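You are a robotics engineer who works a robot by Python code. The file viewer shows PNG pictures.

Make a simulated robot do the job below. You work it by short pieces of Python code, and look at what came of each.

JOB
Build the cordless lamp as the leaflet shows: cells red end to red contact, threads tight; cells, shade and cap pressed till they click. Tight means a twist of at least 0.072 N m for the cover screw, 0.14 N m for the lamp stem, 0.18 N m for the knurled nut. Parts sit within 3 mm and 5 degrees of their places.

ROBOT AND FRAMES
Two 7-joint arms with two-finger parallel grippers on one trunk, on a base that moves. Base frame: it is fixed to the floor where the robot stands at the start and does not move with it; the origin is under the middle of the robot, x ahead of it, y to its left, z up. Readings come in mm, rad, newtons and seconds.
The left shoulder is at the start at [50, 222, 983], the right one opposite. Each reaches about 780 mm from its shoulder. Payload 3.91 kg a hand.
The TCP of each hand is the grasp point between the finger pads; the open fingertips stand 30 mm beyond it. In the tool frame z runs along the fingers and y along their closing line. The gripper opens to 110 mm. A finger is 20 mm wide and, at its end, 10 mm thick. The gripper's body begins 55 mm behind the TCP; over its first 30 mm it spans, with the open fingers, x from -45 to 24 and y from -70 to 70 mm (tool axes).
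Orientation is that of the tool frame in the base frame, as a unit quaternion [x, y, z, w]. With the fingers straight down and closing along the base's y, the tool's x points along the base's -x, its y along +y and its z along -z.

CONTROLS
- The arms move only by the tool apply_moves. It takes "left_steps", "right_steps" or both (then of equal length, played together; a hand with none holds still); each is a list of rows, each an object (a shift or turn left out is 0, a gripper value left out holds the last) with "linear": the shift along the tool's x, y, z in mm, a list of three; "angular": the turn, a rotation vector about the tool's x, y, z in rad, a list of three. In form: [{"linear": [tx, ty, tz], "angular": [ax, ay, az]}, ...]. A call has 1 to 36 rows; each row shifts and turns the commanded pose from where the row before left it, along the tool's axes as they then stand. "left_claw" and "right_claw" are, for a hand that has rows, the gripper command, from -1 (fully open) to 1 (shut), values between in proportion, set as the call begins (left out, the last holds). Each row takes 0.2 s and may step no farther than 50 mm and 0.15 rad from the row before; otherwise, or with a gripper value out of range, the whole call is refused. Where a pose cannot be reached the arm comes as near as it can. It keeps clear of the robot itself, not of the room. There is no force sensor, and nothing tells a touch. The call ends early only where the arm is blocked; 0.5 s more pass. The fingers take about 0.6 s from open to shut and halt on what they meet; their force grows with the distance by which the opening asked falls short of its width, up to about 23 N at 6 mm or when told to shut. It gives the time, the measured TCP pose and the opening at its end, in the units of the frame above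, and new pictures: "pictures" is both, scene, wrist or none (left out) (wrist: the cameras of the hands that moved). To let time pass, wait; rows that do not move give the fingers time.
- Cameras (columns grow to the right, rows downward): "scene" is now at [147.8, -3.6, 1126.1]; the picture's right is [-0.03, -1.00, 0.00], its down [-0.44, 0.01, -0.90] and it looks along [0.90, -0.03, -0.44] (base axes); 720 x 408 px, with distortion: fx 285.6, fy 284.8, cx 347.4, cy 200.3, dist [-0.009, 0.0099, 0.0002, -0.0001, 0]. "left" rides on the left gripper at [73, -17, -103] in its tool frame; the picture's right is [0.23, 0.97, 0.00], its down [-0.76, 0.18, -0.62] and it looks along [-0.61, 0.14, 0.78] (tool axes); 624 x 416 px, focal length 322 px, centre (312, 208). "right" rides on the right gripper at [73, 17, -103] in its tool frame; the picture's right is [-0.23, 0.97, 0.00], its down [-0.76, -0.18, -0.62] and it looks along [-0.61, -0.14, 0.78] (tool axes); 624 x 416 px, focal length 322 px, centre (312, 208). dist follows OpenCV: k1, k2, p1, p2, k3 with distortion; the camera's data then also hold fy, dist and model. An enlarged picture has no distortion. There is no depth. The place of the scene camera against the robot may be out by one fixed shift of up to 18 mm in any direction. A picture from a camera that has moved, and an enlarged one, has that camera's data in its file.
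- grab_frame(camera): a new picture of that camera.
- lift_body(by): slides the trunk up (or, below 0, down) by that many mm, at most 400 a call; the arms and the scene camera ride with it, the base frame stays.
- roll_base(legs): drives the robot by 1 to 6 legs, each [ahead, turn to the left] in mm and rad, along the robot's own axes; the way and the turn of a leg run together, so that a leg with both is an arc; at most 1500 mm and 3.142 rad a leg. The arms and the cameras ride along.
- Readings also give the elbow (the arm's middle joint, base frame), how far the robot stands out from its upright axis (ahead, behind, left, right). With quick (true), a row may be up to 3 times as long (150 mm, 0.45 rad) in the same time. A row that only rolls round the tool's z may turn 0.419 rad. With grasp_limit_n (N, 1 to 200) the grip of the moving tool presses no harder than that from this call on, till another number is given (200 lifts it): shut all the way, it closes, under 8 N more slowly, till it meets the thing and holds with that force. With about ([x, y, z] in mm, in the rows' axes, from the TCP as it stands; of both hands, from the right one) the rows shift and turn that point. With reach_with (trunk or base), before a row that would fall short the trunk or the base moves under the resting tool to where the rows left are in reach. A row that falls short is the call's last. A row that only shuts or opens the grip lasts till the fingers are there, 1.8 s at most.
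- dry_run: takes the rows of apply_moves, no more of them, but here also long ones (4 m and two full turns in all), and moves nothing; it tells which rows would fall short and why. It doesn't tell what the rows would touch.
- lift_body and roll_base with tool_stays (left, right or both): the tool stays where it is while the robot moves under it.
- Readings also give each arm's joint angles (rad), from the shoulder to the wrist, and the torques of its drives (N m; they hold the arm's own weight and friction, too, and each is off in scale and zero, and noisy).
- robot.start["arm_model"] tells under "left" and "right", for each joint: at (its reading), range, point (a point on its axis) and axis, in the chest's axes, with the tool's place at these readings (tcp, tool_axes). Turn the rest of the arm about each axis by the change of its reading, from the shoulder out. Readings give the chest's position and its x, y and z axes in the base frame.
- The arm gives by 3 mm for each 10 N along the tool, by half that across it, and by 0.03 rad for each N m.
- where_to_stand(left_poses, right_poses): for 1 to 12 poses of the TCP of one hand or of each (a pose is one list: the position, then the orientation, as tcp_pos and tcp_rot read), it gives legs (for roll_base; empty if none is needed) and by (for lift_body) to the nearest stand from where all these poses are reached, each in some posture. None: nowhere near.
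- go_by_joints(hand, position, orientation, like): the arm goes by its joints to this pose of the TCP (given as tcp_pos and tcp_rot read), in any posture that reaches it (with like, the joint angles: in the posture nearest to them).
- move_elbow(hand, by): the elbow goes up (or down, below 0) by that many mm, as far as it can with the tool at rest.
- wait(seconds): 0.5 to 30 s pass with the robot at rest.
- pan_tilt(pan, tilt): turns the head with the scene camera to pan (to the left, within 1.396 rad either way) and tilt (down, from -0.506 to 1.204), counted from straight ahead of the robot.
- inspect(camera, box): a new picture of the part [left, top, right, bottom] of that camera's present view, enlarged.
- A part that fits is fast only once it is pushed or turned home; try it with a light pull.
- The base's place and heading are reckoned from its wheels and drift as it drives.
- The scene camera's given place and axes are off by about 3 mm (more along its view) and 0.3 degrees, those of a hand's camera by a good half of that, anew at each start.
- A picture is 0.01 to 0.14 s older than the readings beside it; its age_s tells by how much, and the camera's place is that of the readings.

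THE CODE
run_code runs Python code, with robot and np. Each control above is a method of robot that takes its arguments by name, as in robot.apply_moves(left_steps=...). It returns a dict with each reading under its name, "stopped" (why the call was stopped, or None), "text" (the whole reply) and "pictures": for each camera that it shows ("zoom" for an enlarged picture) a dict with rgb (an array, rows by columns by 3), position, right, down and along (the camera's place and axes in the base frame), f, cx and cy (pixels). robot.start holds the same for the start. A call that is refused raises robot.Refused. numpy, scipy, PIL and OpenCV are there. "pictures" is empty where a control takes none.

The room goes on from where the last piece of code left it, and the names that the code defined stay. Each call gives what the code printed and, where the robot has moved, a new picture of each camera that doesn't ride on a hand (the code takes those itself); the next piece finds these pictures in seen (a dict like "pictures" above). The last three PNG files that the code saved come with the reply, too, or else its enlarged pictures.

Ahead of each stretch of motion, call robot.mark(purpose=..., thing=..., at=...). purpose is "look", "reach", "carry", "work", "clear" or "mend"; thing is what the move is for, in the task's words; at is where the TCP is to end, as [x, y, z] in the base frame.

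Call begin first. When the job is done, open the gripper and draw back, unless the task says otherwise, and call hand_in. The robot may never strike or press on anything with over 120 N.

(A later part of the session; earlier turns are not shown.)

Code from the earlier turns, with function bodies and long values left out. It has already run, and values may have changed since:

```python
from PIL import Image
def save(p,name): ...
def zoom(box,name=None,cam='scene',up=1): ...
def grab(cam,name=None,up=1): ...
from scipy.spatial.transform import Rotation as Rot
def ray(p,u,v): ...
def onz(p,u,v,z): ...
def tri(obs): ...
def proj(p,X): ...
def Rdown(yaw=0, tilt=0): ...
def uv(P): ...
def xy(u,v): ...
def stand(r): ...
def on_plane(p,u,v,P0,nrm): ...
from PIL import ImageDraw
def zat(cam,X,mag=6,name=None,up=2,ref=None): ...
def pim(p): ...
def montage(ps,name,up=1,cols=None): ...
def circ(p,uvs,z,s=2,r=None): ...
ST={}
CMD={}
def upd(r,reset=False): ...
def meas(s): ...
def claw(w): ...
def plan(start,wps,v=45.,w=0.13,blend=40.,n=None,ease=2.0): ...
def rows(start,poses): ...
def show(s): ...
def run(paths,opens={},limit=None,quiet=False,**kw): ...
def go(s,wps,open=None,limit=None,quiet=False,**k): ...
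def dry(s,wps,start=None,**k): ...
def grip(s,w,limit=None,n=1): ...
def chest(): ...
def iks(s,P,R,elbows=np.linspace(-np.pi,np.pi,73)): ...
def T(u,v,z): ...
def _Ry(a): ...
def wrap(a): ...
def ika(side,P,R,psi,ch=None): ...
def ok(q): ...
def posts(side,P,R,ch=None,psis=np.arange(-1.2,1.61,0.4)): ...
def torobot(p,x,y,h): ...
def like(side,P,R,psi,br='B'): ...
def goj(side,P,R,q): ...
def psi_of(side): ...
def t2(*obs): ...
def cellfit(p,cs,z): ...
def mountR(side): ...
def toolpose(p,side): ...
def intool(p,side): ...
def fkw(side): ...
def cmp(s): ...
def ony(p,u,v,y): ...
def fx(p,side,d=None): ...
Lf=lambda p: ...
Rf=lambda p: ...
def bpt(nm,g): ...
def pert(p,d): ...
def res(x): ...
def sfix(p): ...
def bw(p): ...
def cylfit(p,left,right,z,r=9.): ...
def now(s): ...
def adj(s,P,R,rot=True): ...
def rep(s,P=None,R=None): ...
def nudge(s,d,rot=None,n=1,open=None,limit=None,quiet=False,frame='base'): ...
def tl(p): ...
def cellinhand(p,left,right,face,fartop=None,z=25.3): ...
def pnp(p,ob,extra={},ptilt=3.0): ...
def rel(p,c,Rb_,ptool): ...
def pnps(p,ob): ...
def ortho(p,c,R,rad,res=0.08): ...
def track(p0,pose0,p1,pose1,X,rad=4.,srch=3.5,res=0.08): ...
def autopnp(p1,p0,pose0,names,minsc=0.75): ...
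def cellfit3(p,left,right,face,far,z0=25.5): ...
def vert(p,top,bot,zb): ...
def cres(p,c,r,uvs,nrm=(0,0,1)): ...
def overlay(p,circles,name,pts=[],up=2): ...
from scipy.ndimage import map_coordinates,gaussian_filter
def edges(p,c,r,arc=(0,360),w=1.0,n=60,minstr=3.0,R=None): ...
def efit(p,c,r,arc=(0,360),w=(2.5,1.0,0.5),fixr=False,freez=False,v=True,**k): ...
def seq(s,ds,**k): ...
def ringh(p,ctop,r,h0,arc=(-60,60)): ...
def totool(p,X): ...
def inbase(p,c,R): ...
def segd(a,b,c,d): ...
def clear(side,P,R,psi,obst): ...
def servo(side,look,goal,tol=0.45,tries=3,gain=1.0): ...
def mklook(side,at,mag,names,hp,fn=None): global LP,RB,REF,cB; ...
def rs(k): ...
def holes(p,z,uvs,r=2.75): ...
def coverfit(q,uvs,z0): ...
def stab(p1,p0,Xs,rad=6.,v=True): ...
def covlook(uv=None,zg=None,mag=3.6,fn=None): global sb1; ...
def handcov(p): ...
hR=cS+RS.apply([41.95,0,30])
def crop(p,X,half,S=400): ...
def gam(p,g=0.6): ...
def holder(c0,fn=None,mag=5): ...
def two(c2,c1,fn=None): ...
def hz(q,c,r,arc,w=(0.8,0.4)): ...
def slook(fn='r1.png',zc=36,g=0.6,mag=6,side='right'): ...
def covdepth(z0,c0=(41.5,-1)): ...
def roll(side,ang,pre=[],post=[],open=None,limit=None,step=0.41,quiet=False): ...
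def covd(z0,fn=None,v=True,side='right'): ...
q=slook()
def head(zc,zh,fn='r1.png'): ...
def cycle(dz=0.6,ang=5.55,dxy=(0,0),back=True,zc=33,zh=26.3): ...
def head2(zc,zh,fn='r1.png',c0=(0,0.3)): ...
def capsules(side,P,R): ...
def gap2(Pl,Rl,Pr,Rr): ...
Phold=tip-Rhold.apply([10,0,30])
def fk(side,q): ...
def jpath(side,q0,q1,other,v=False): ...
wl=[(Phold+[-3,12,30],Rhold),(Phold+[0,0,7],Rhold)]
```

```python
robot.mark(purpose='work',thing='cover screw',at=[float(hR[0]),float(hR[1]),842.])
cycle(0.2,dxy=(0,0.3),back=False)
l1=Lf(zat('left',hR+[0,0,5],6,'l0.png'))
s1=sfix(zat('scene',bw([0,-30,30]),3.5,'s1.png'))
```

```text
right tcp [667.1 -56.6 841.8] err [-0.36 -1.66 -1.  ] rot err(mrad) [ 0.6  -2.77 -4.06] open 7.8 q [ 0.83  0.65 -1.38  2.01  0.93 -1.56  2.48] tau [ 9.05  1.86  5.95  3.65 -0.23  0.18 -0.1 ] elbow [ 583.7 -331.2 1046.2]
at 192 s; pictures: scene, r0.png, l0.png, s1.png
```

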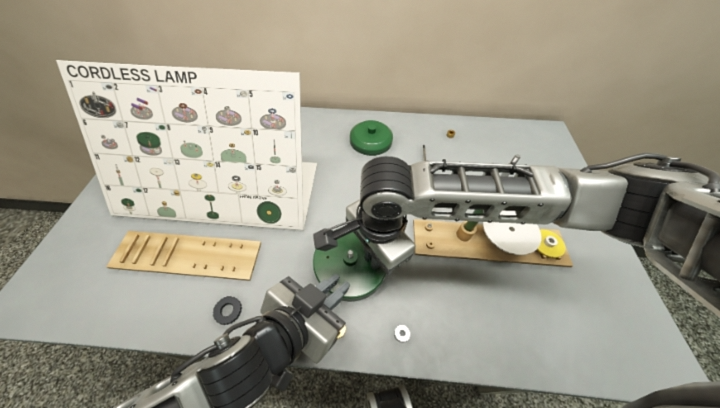

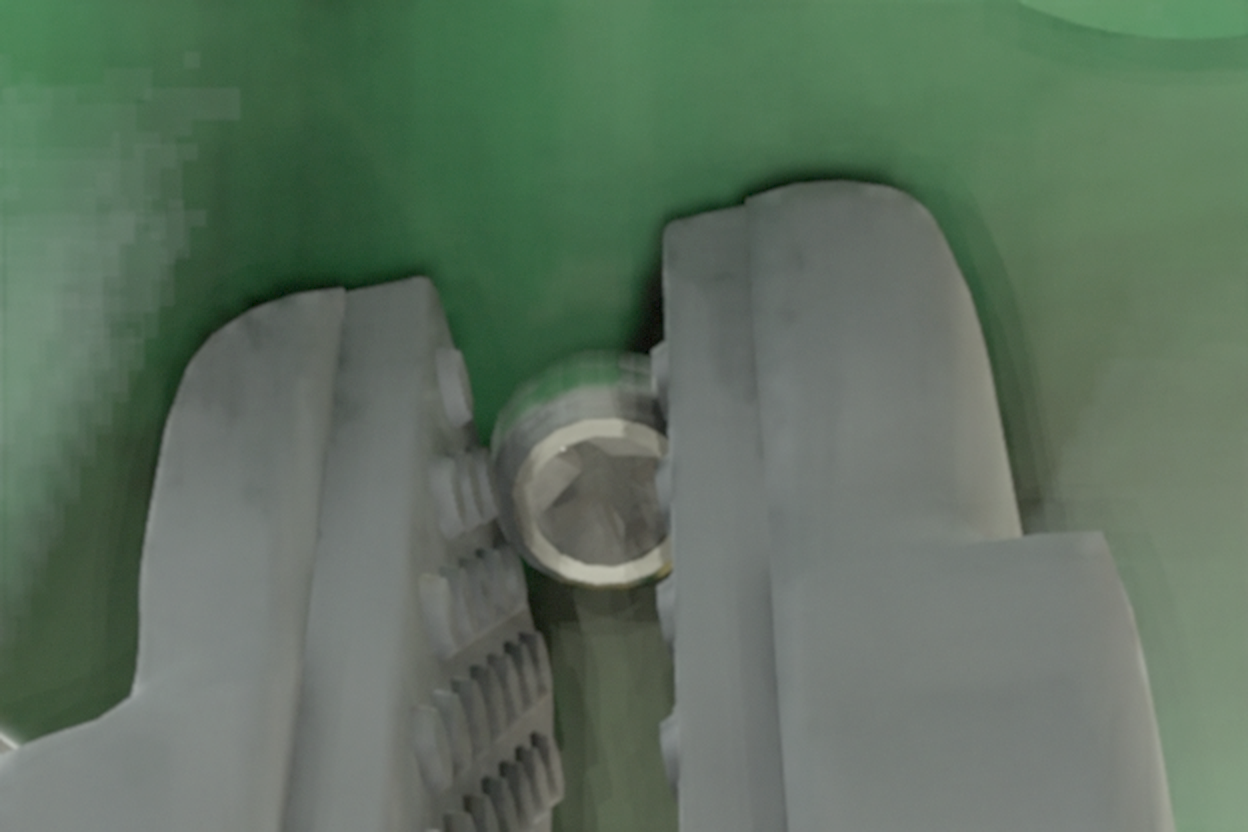

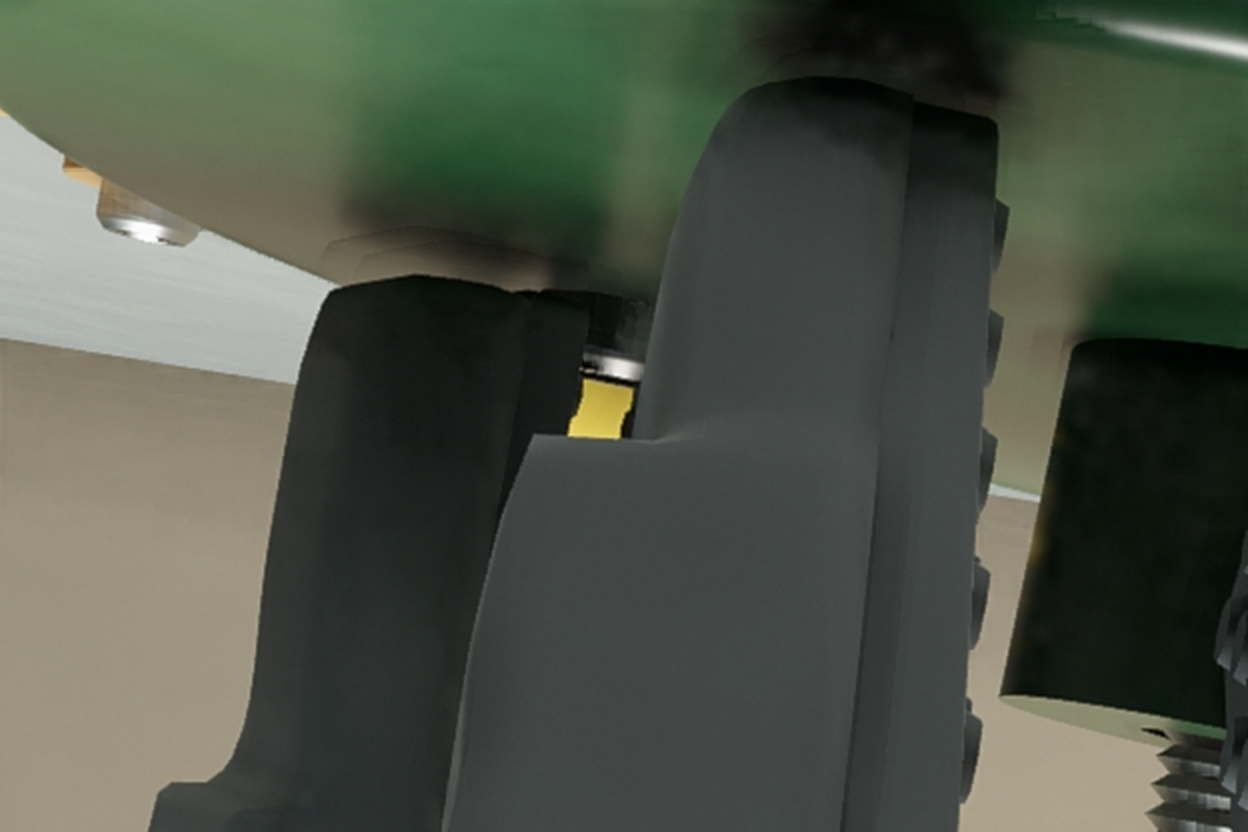

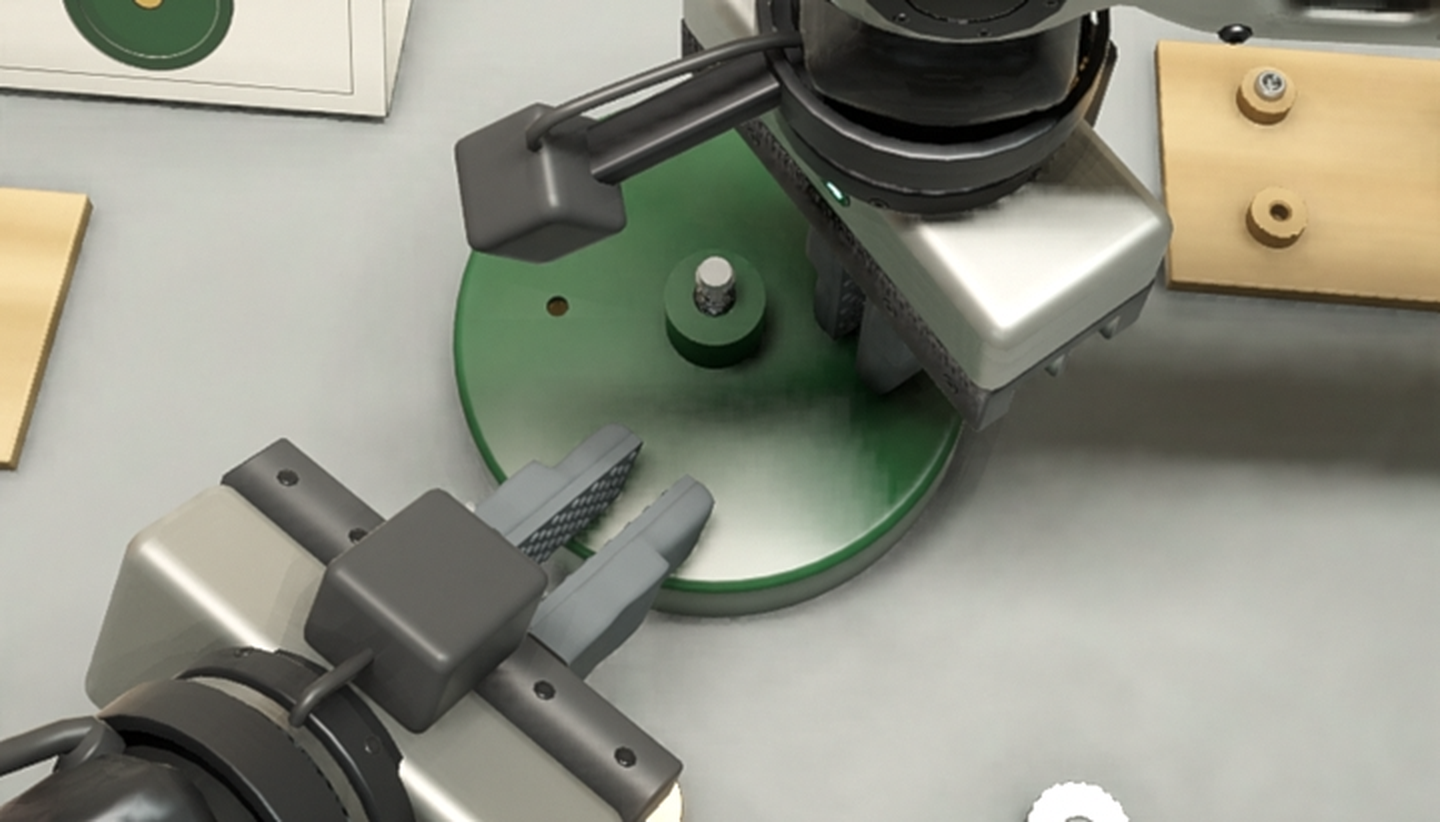

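```python
def patch(q,c,rad=5.2,res=0.025,n=1):
    g=np.arange(-rad,rad,res);A,B=np.meshgrid(g,g)
    X=np.stack([c[0]-B,c[1]+A,np.full(A.shape,c[2])],-1).reshape(-1,3);U=proj(q,X)-0.5
    im=np.stack([map_coordinates(np.asarray(q['rgb']).astype(float)[...,k],[U[:,1],U[:,0]],order=3) for k in range(3)],1).reshape(*A.shape,3)
    m=(A**2+B**2)<2.8**2;lo,hi=np.percentile(im[m],[1,99])
    return Image.fromarray(np.clip((im-lo)/(hi-lo)*230+10,0,255).astype(np.uint8))
qa=slook(None);montage([patch(qa,[0.5,0.2,27.5]),patch(q,[0,0.3,27])],'r0.png',1.4)
```

```text
at 192 s; pictures: r0.png
```

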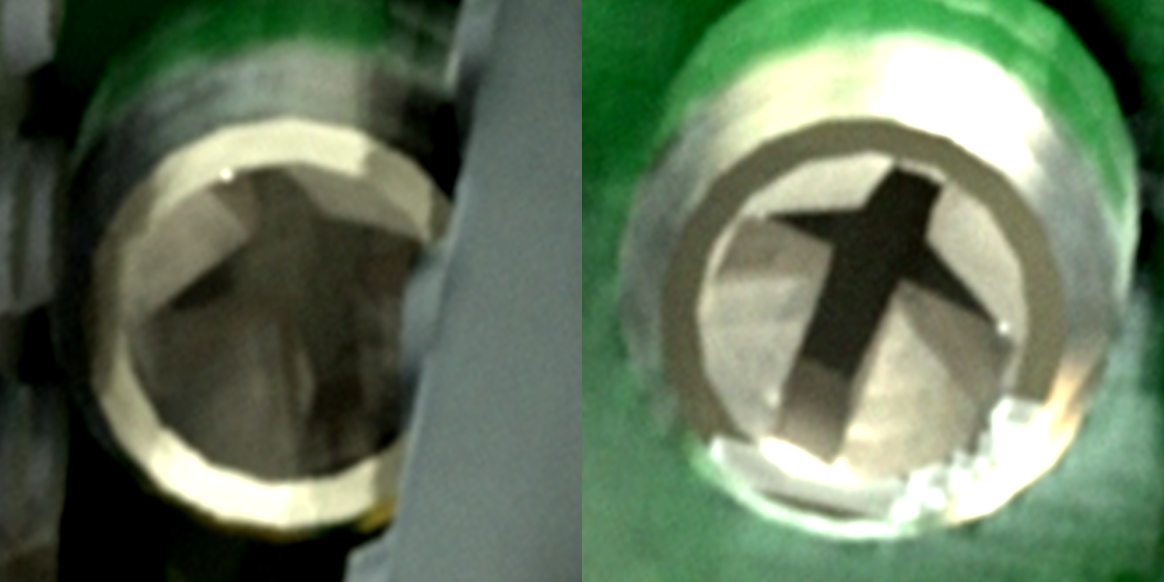

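```python
roll('right',-5.55,pre=[[0,0,0]],open=16)
z,X=head2(31.3,27,c0=(0.1,0.5))
qb=slook(None)
l1=Lf(zat('left',hR+[0,0,5],6,'l0.png'))
```

```text
right tcp [666.9 -56.1 842.3] err [-0.56 -1.16 -0.5 ] rot err(mrad) [ 1.18 -1.61  3.34] open 15.3 q [ 1.52  0.52 -2.19  2.    1.22 -1.02 -2.78] tau [10.55  0.15  5.16  1.51  0.    0.12 -0.08] elbow [ 660.2 -298.2 1185.7]
cover z 27.73 [33.1 24.5 33.1 21.7 33.  21.1] stud [42.77  0.32 -3.07] head top [ 0.81  0.82 25.35] stands 2.38 at guess [-0.08  0.62 27.  ]
at 196 s; pictures: scene, r1.png, l0.png
```

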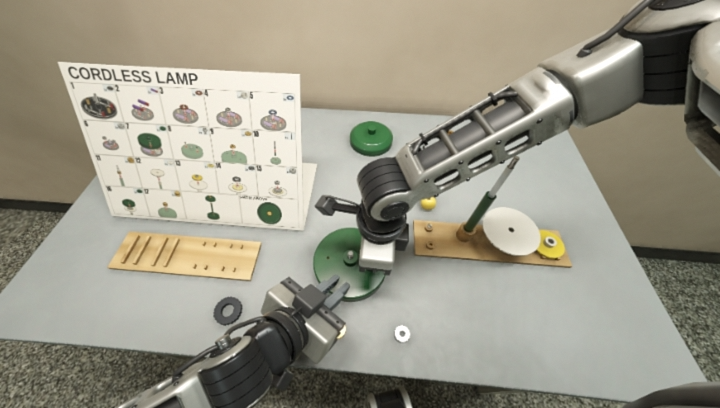

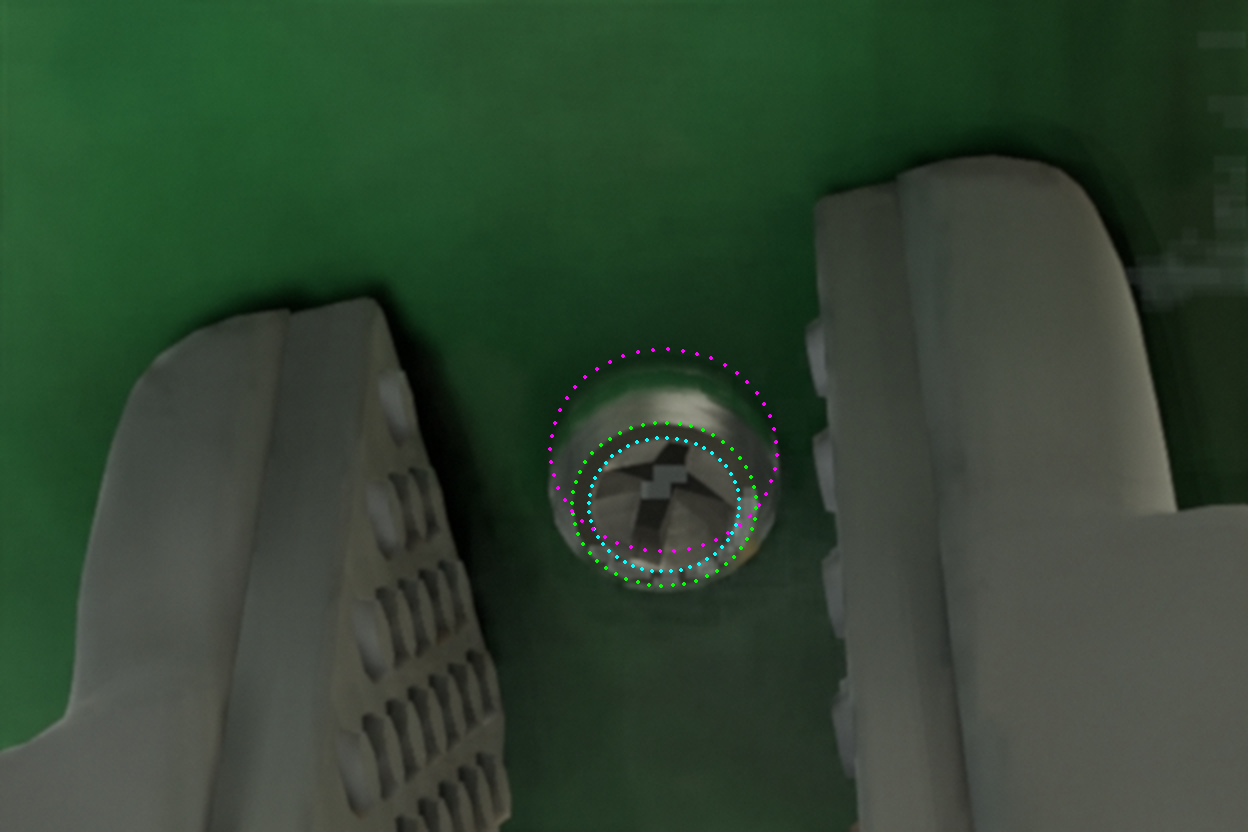

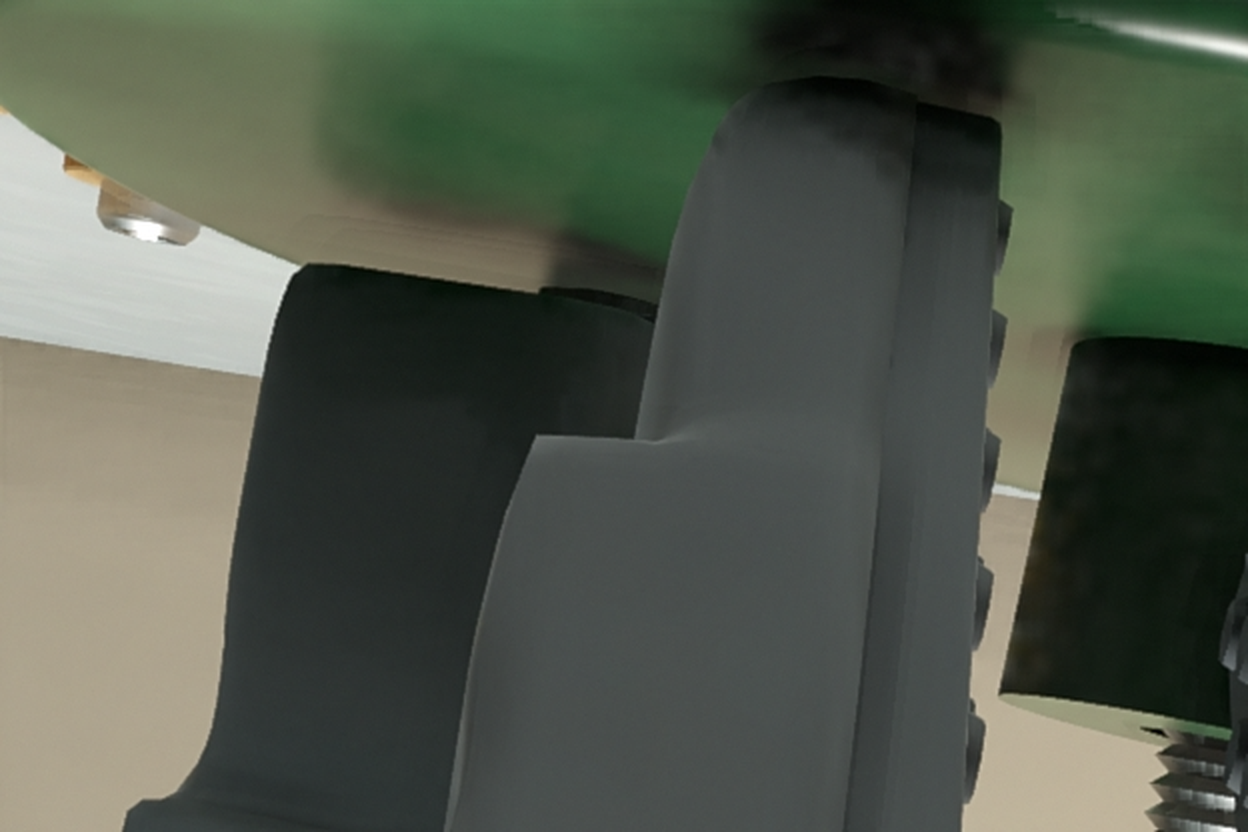

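```python
roll('right',3.4,pre=[[0,0,0],[0,0.3,0.5]],open=0,limit=200)
qa=slook('r1.png');montage([patch(qb,[0,0.6,27]),patch(qa,[0.2,0.2,27])],'r0.png',1.4)
l1=Lf(zat('left',hR+[0,0,5],6,'l0.png'))
```

```text
right tcp [667.3 -56.6 841.9] err [-0.44 -1.57 -0.4 ] rot err(mrad) [-1.75 -0.96 -3.69] open 7.5 q [ 1.14  0.65 -1.74  2.01  1.06 -1.35  0.46] tau [ 9.41  1.55  5.98  2.58 -0.16  0.09 -0.04] elbow [ 620.9 -331.8 1105.3]
at 199 s; pictures: scene, r1.png, r0.png, l0.png
```

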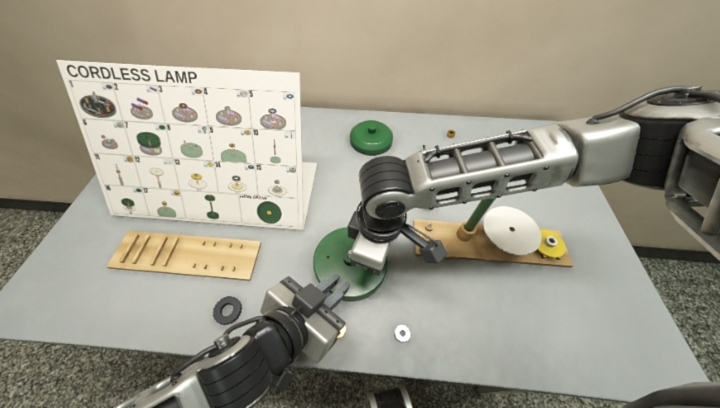

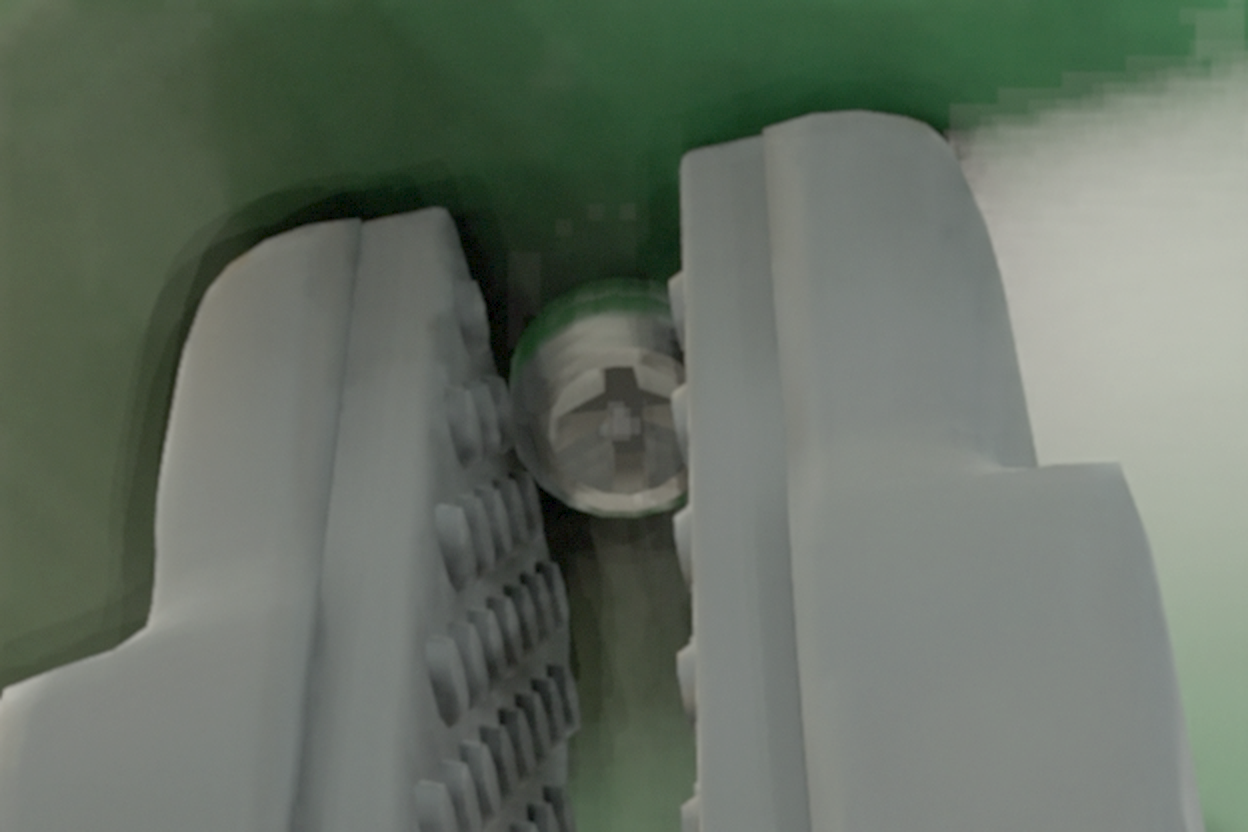

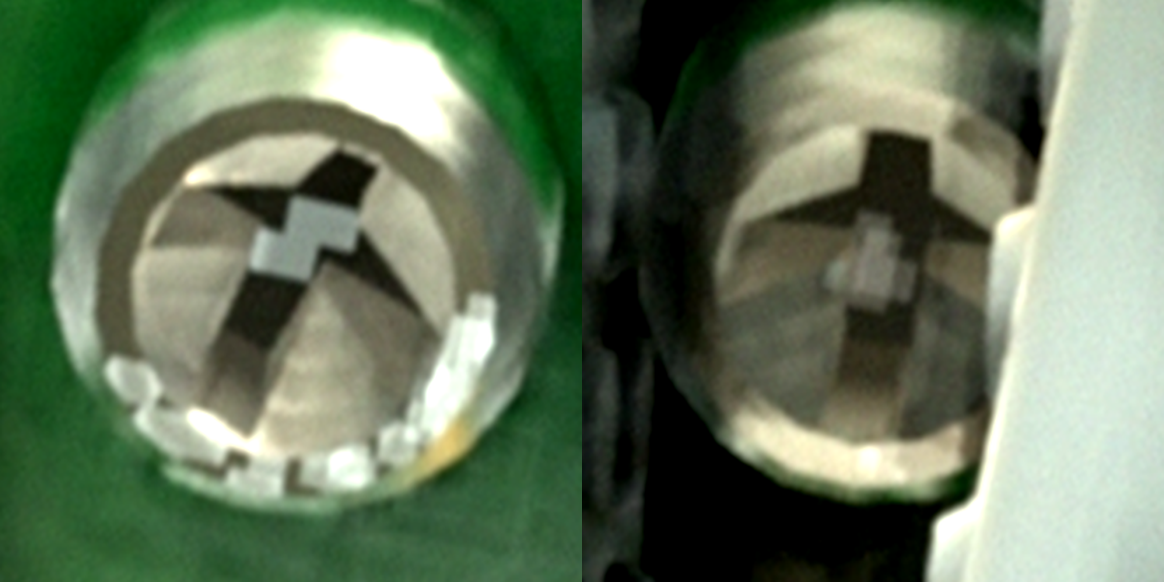

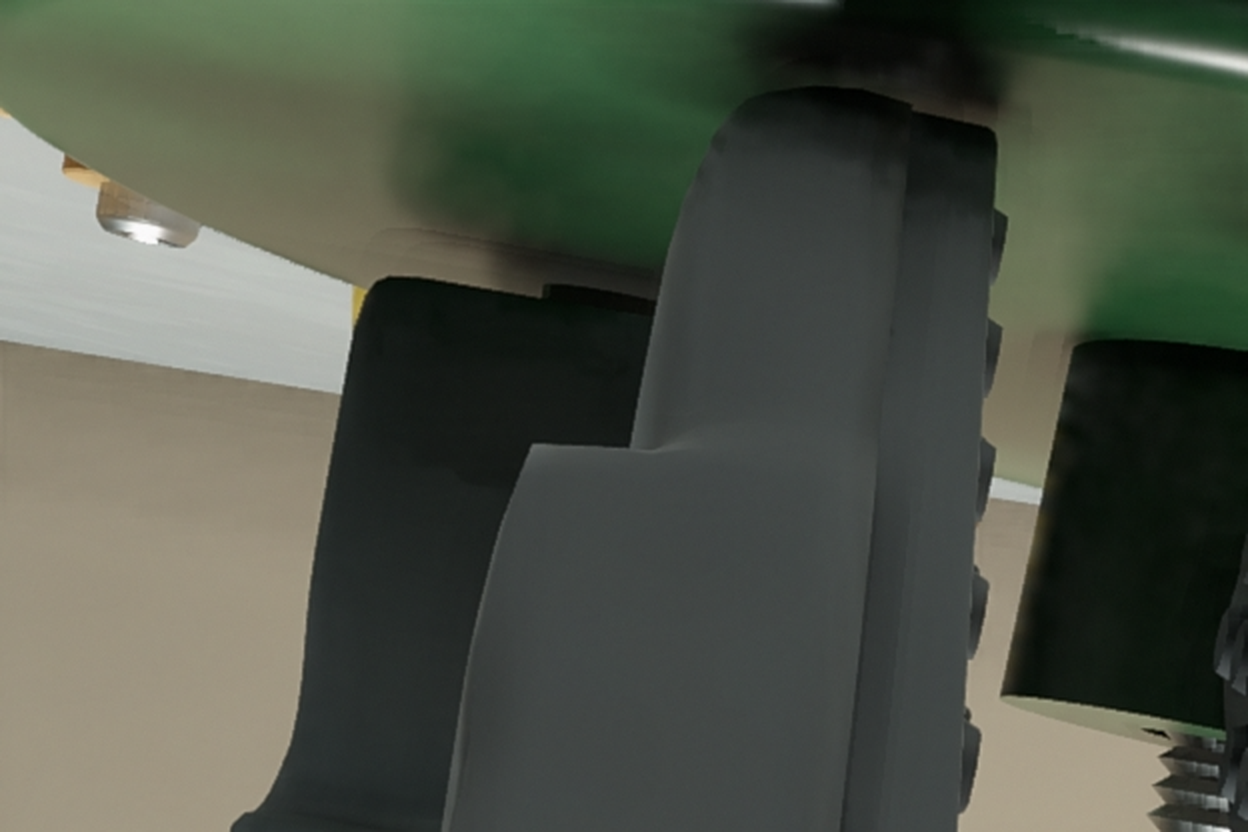

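```python
def jac(side,q):
    P0=fk(side,q)[0];J=np.zeros((6,7));R0=fk(side,q)[1]
    for i in range(7):
        d=np.array(q,float);d[i]+=1e-4;P,R,_=fk(side,d);J[:3,i]=(P-P0)/1e-4/1000;J[3:,i]=(R*R0.inv()).as_rotvec()/1e-4
    return J
def force(side,t0):
    J=jac(side,ST[side+'_joint angles'])[:3];dt=np.array(ST[side+'_joint torques'])-t0;w=1/np.array([0.6,0.6,0.45,0.45,0.13,0.13,0.04])
    return np.linalg.lstsq(J.T*w[:,None],dt*w,rcond=None)[0]
t0=np.array(ST['right_joint torques']);z0=meas('right')[0][2]
robot.mark(purpose='work',thing='cover screw (check its hold)',at=[float(hR[0]),float(hR[1]),841.])
seq('right',[[0,0,-3],[0,0,-6],[0,0,-8]])
print('force on the world',force('right',t0),'dz',meas('right')[0][2]-z0)
qc=slook('r1.png');l1=Lf(zat('left',hR+[0,0,5],6,'l0.png'))
```

```text
right tcp [667.8 -56.1 842.4] err [ 0.06 -1.07  8.1 ] rot err(mrad) [-0.61 -7.18 -1.93] open 7.6 q [ 1.13  0.65 -1.74  2.    1.06 -1.35  0.46] tau [ 4.8   0.16  2.61  0.18 -0.37  0.82 -0.02] elbow [ 622.  -332.8 1103.1]
force on the world [  1.64   4.02 -18.57] dz 0.5
at 200 s; pictures: scene, r1.png, l0.png
```

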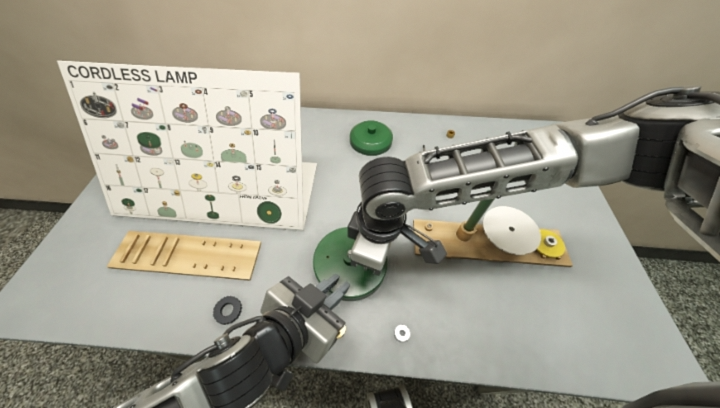

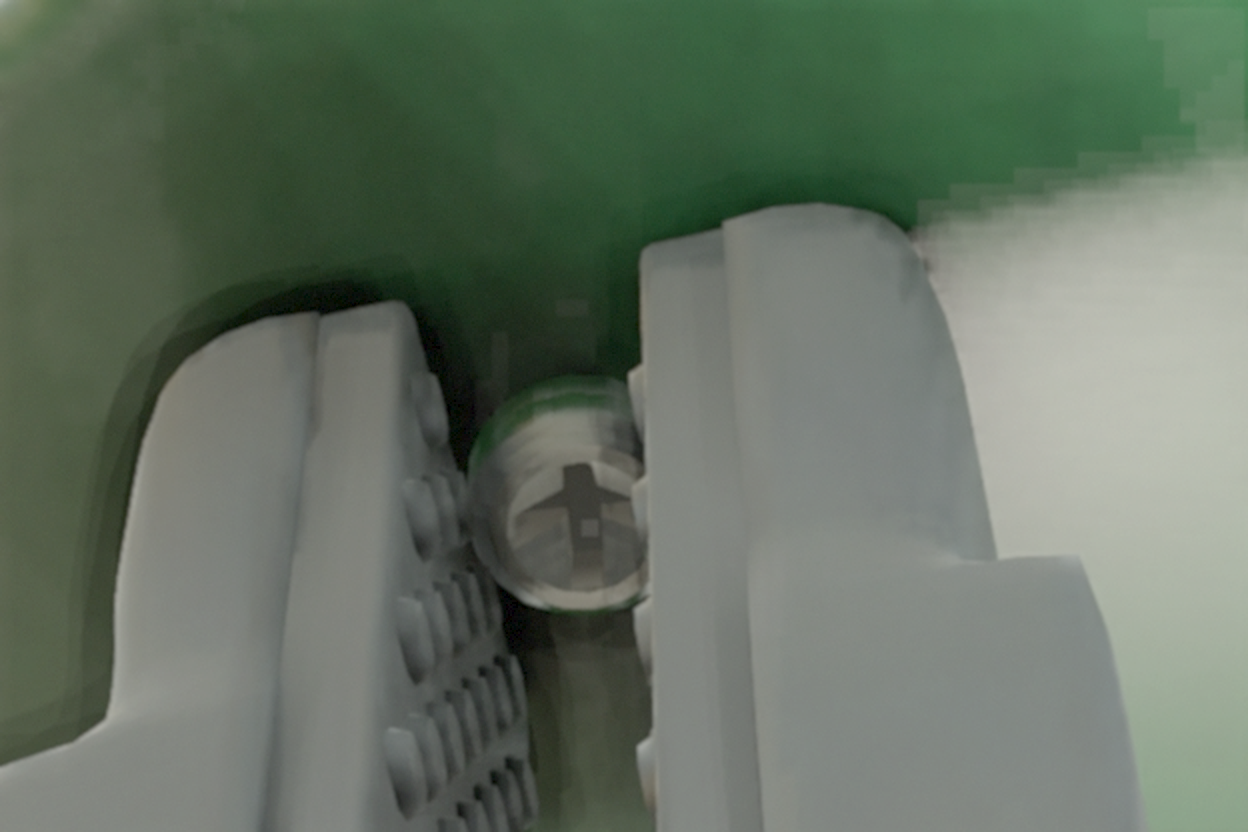

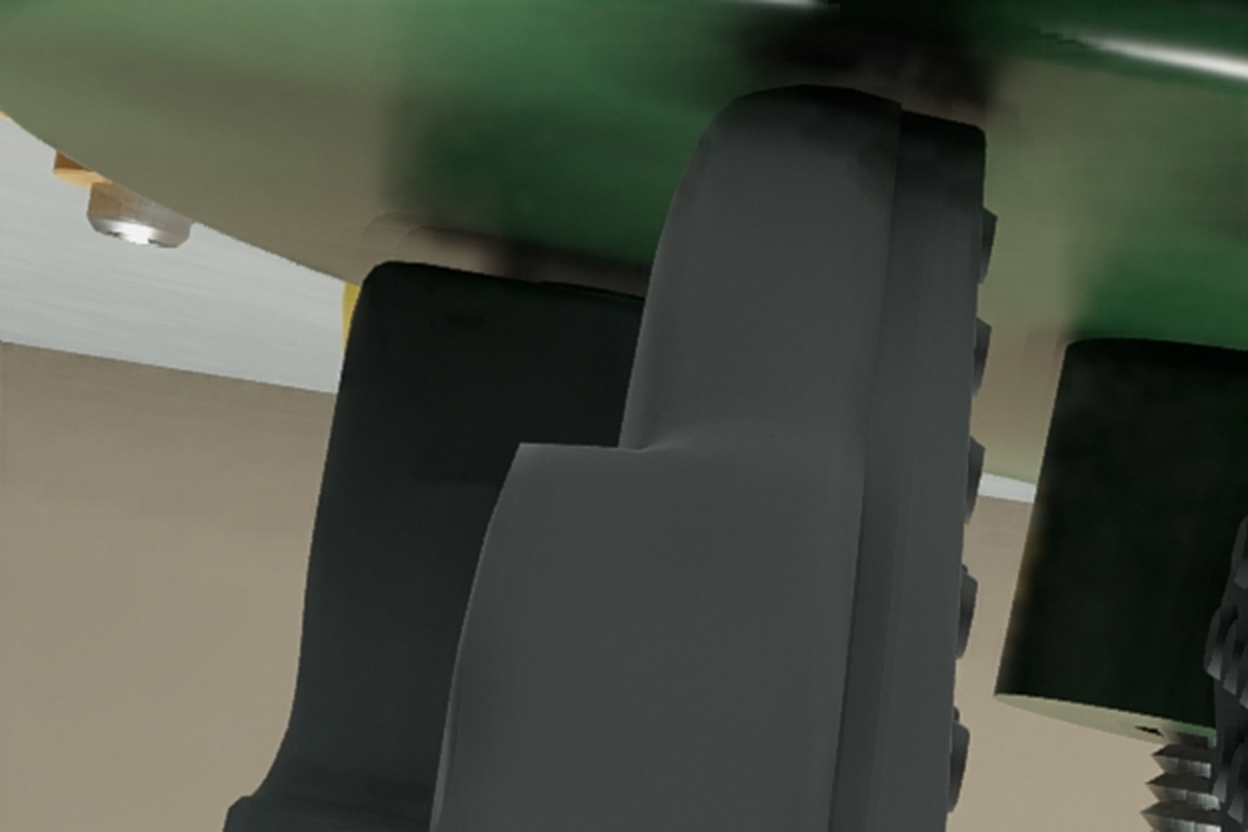

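```python
robot.mark(purpose='work',thing='cover screw',at=[float(hR[0]),float(hR[1]),842.])
roll('right',1.05,pre=[[0,0,-4],[0,0,-3.7]],step=0.2)
qd=slook('r1.png');montage([patch(qa,[0.2,0.2,27]),patch(qc,[0.2,0.2,27]),patch(qd,[0.2,0.2,27])],'r0.png',1.1)
l1=Lf(zat('left',hR+[0,0,5],6,'l0.png'))
```

```text
right tcp [667.4 -56.  842.7] err [-0.34 -0.97  0.7 ] rot err(mrad) [-4.04 -1.91  2.75] open 7.7 q [ 0.98  0.66 -1.56  2.    0.99 -1.46  1.45] tau [ 8.69  1.47  5.82  3.3   0.07 -0.1   0.04] elbow [ 605.7 -334.3 1076.2]
at 202 s; pictures: scene, r1.png, r0.png, l0.png
```

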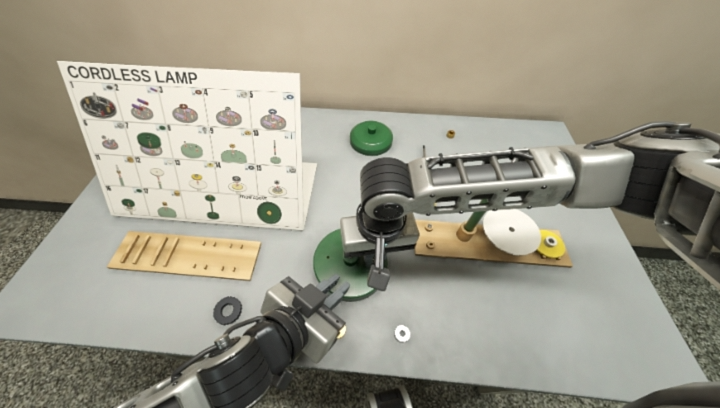

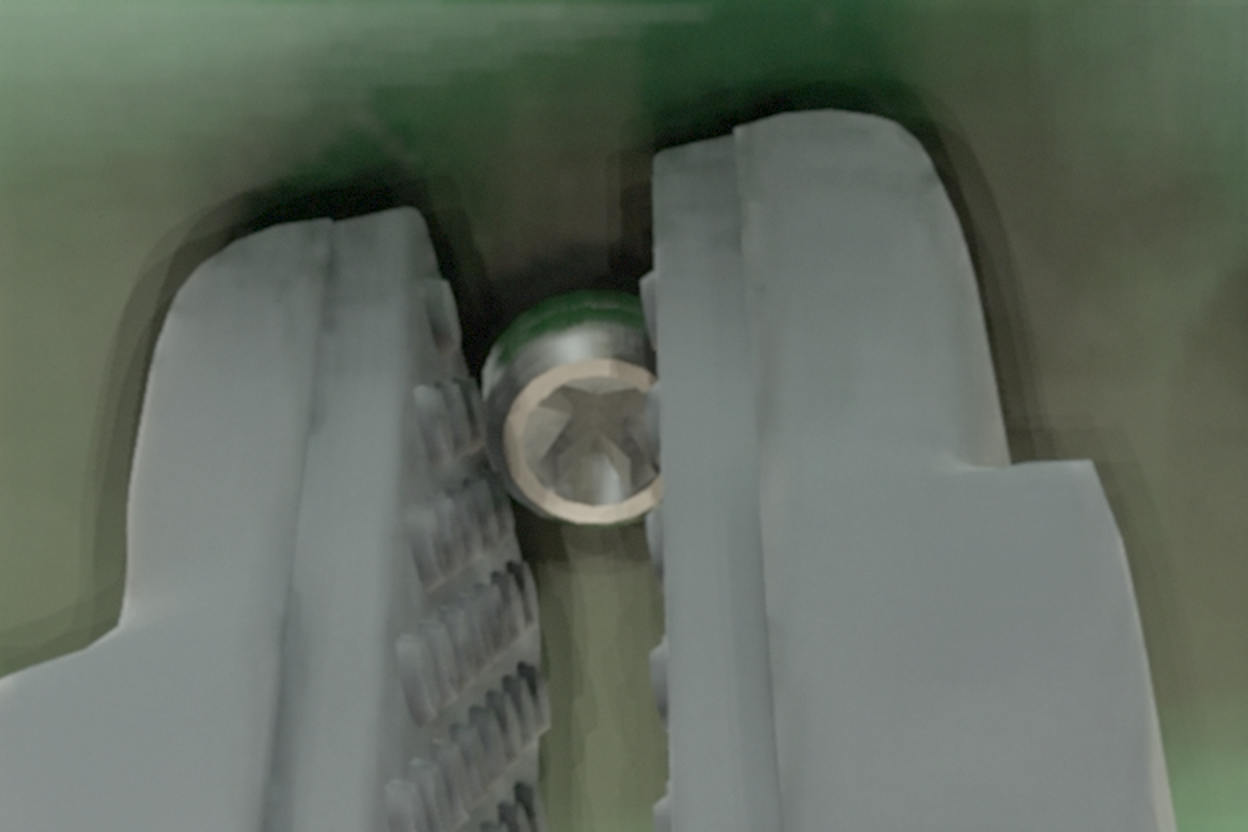

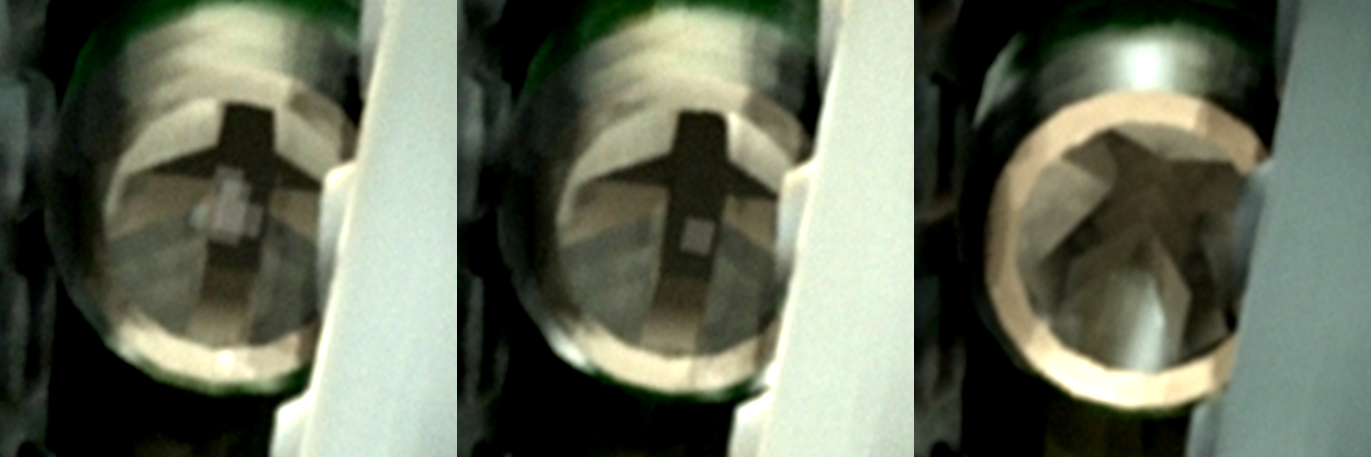

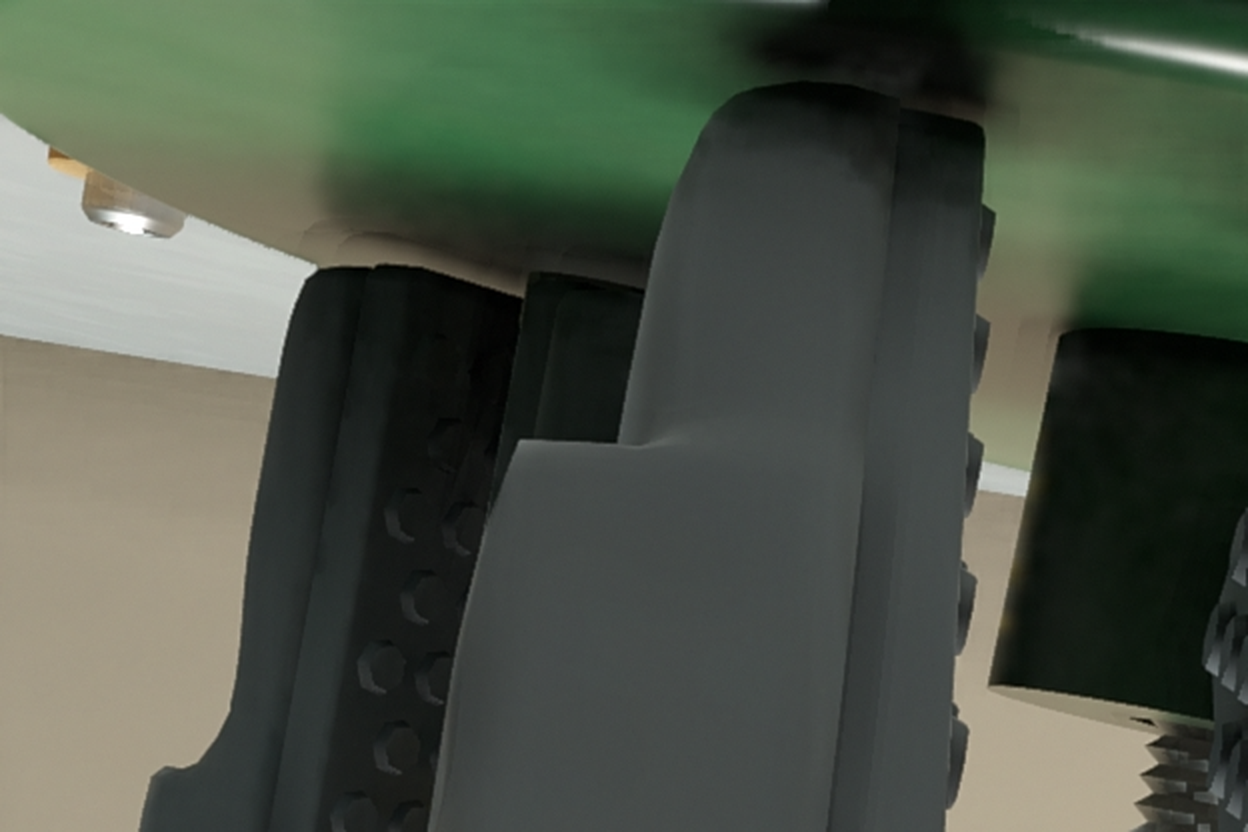

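```python
def hc(q,zh=27.3,c0=(0.2,0.2)):
    img=gaussian_filter(np.asarray(q['rgb']).astype(float),(0.8,0.8,0))
    a=np.linspace(0,2*np.pi,48,endpoint=False);e=np.c_[np.cos(a),np.sin(a),0*a]
    def sc(c):
        s=0
        for r in (2.93,3.58):
            U0=proj(q,c+e*(r-0.1))-0.5;U1=proj(q,c+e*(r+0.1))-0.5
            g=np.stack([map_coordinates(img[...,k],[U1[:,1],U1[:,0]],order=1)-map_coordinates(img[...,k],[U0[:,1],U0[:,0]],order=1) for k in range(3)],1)
            s+=np.sqrt(np.linalg.norm(g,axis=1)).sum()
        return s
    best=max(((sc(np.array([x,y,zh])),x,y) for x in c0[0]+np.arange(-1.5,1.51,0.15) for y in c0[1]+np.arange(-1.5,1.51,0.15)))
    best=max(((sc(np.array([x,y,zh])),x,y) for x in best[1]+np.arange(-.15,.16,0.03) for y in best[2]+np.arange(-.15,.16,0.03)))
    return np.array([best[1],best[2],zh])
def wpatch(q,Rt,zh=27.3):
    """head seen from above, turned into the world's orientation (x up)"""
    c=hc(q,zh);im=patch(q,c,rad=4.0,res=0.02)
    xa=Rt.apply([1,0,0]);ang=np.degrees(np.arctan2(xa[1],xa[0]))
    im=im.rotate(ang,resample=Image.BICUBIC);d=ImageDraw.Draw(im)
    for k in range(0,360,10):
        e=np.array([np.sin(np.radians(k)),-np.cos(np.radians(k))]);d.line([*(200+e*150),*(200+e*(185 if k%90==0 else 165))],fill='red' if k%30==0 else 'yellow')
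    print('head',c)
    return im
Rd=CMD['right'][1]
roll('right',1.3,step=0.2)
qe=slook('r1.png');Re=CMD['right'][1]
Ra=Rd*Rot.from_rotvec([0,0,-1.05]);Rb=Ra*Rot.from_rotvec([0,0,-3.4])
montage([wpatch(qb,Rb),wpatch(qc,Ra),wpatch(qd,Rd),wpatch(qe,Re)],'r0.png',1.2,2)
```

```text
right tcp [667.9 -56.1 842.5] err [ 0.16 -1.07  0.5 ] rot err(mrad) [-1.56  1.25  4.95] open 7.7 q [ 0.8   0.64 -1.35  2.    0.92 -1.58  2.65] tau [ 8.92  1.26  6.08  3.31 -0.43  0.06 -0.01] elbow [ 585.2 -333.3 1044.3]
head [-0.25  0.59 27.3 ]
head [-0.04  0.11 27.3 ]
head [-0.4   0.14 27.3 ]
head [-0.04  0.11 27.3 ]
at 204 s; pictures: scene, r1.png, r0.png
```

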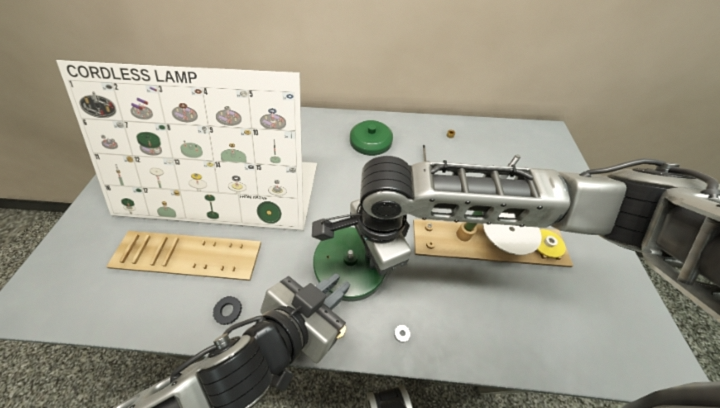

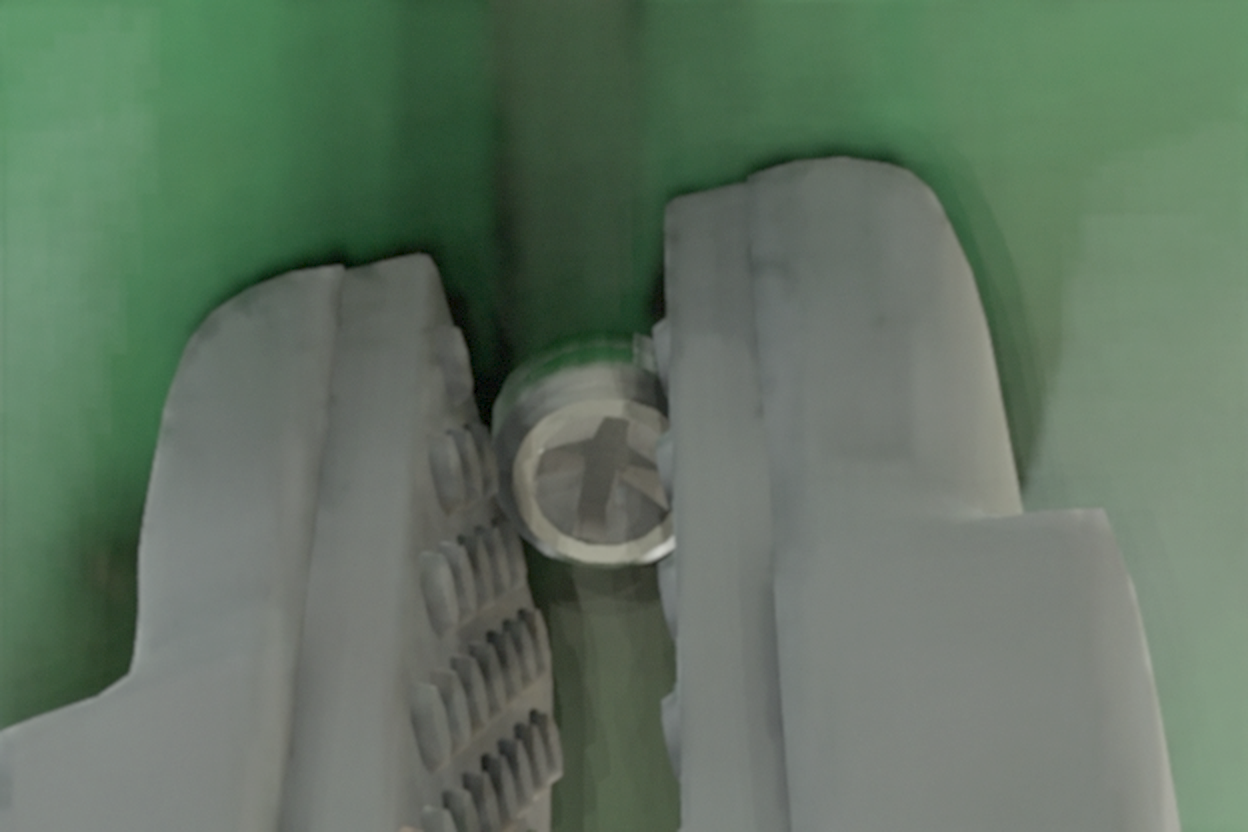

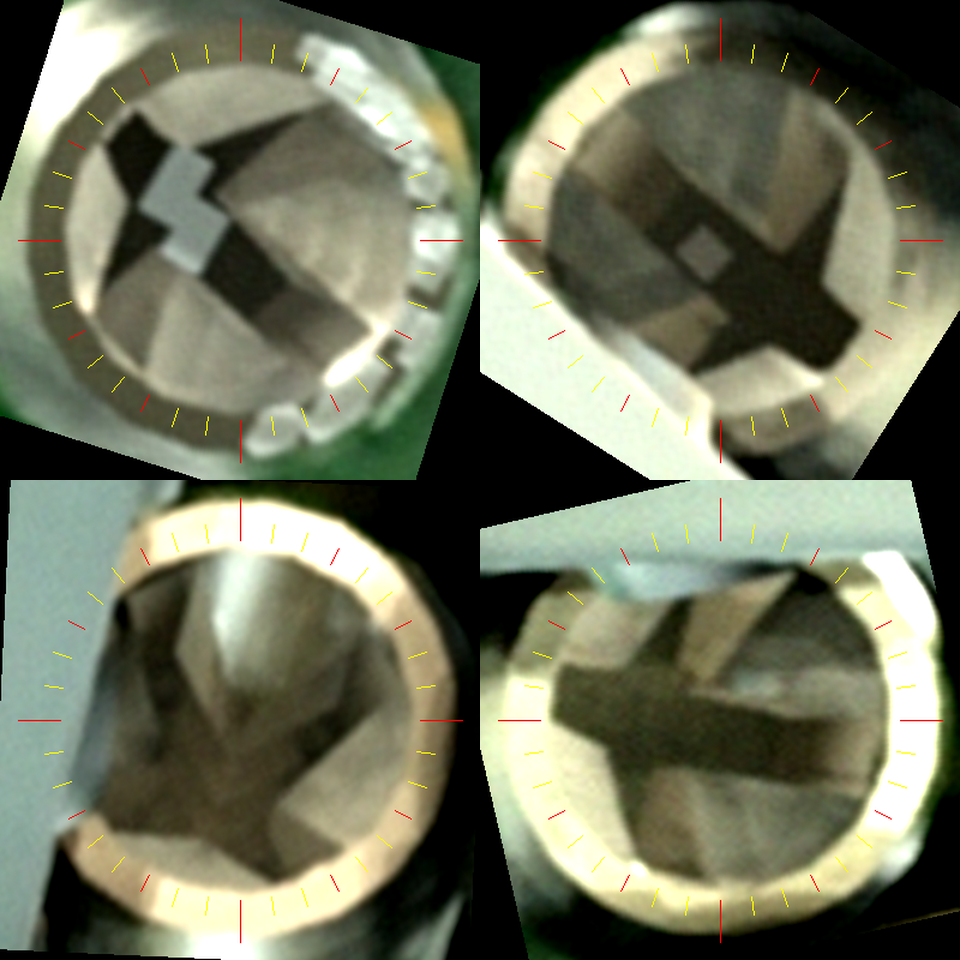

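```python
l1=Lf(zat('left',hR+[0,0,5],6,None))
acc=np.zeros(l1['rgb'].shape)
U=proj(grab('left'),hR+[0,0,5]);box=[U[0]-26,U[1]-18,U[0]+26,U[1]+17]
ims=[np.asarray(zoom(box,None,'left')['rgb']).astype(float) for k in range(4)]
a=np.mean(ims,0);im=Image.fromarray((255*(a/255)**0.5).astype(np.uint8));im=im.resize((im.width*2,im.height*2),Image.LANCZOS).rotate(180);im.save('l0.png')
s1=sfix(zat('scene',hR,6,'s1.png'))
```

```text
at 204 s; pictures: l0.png, s1.png
```

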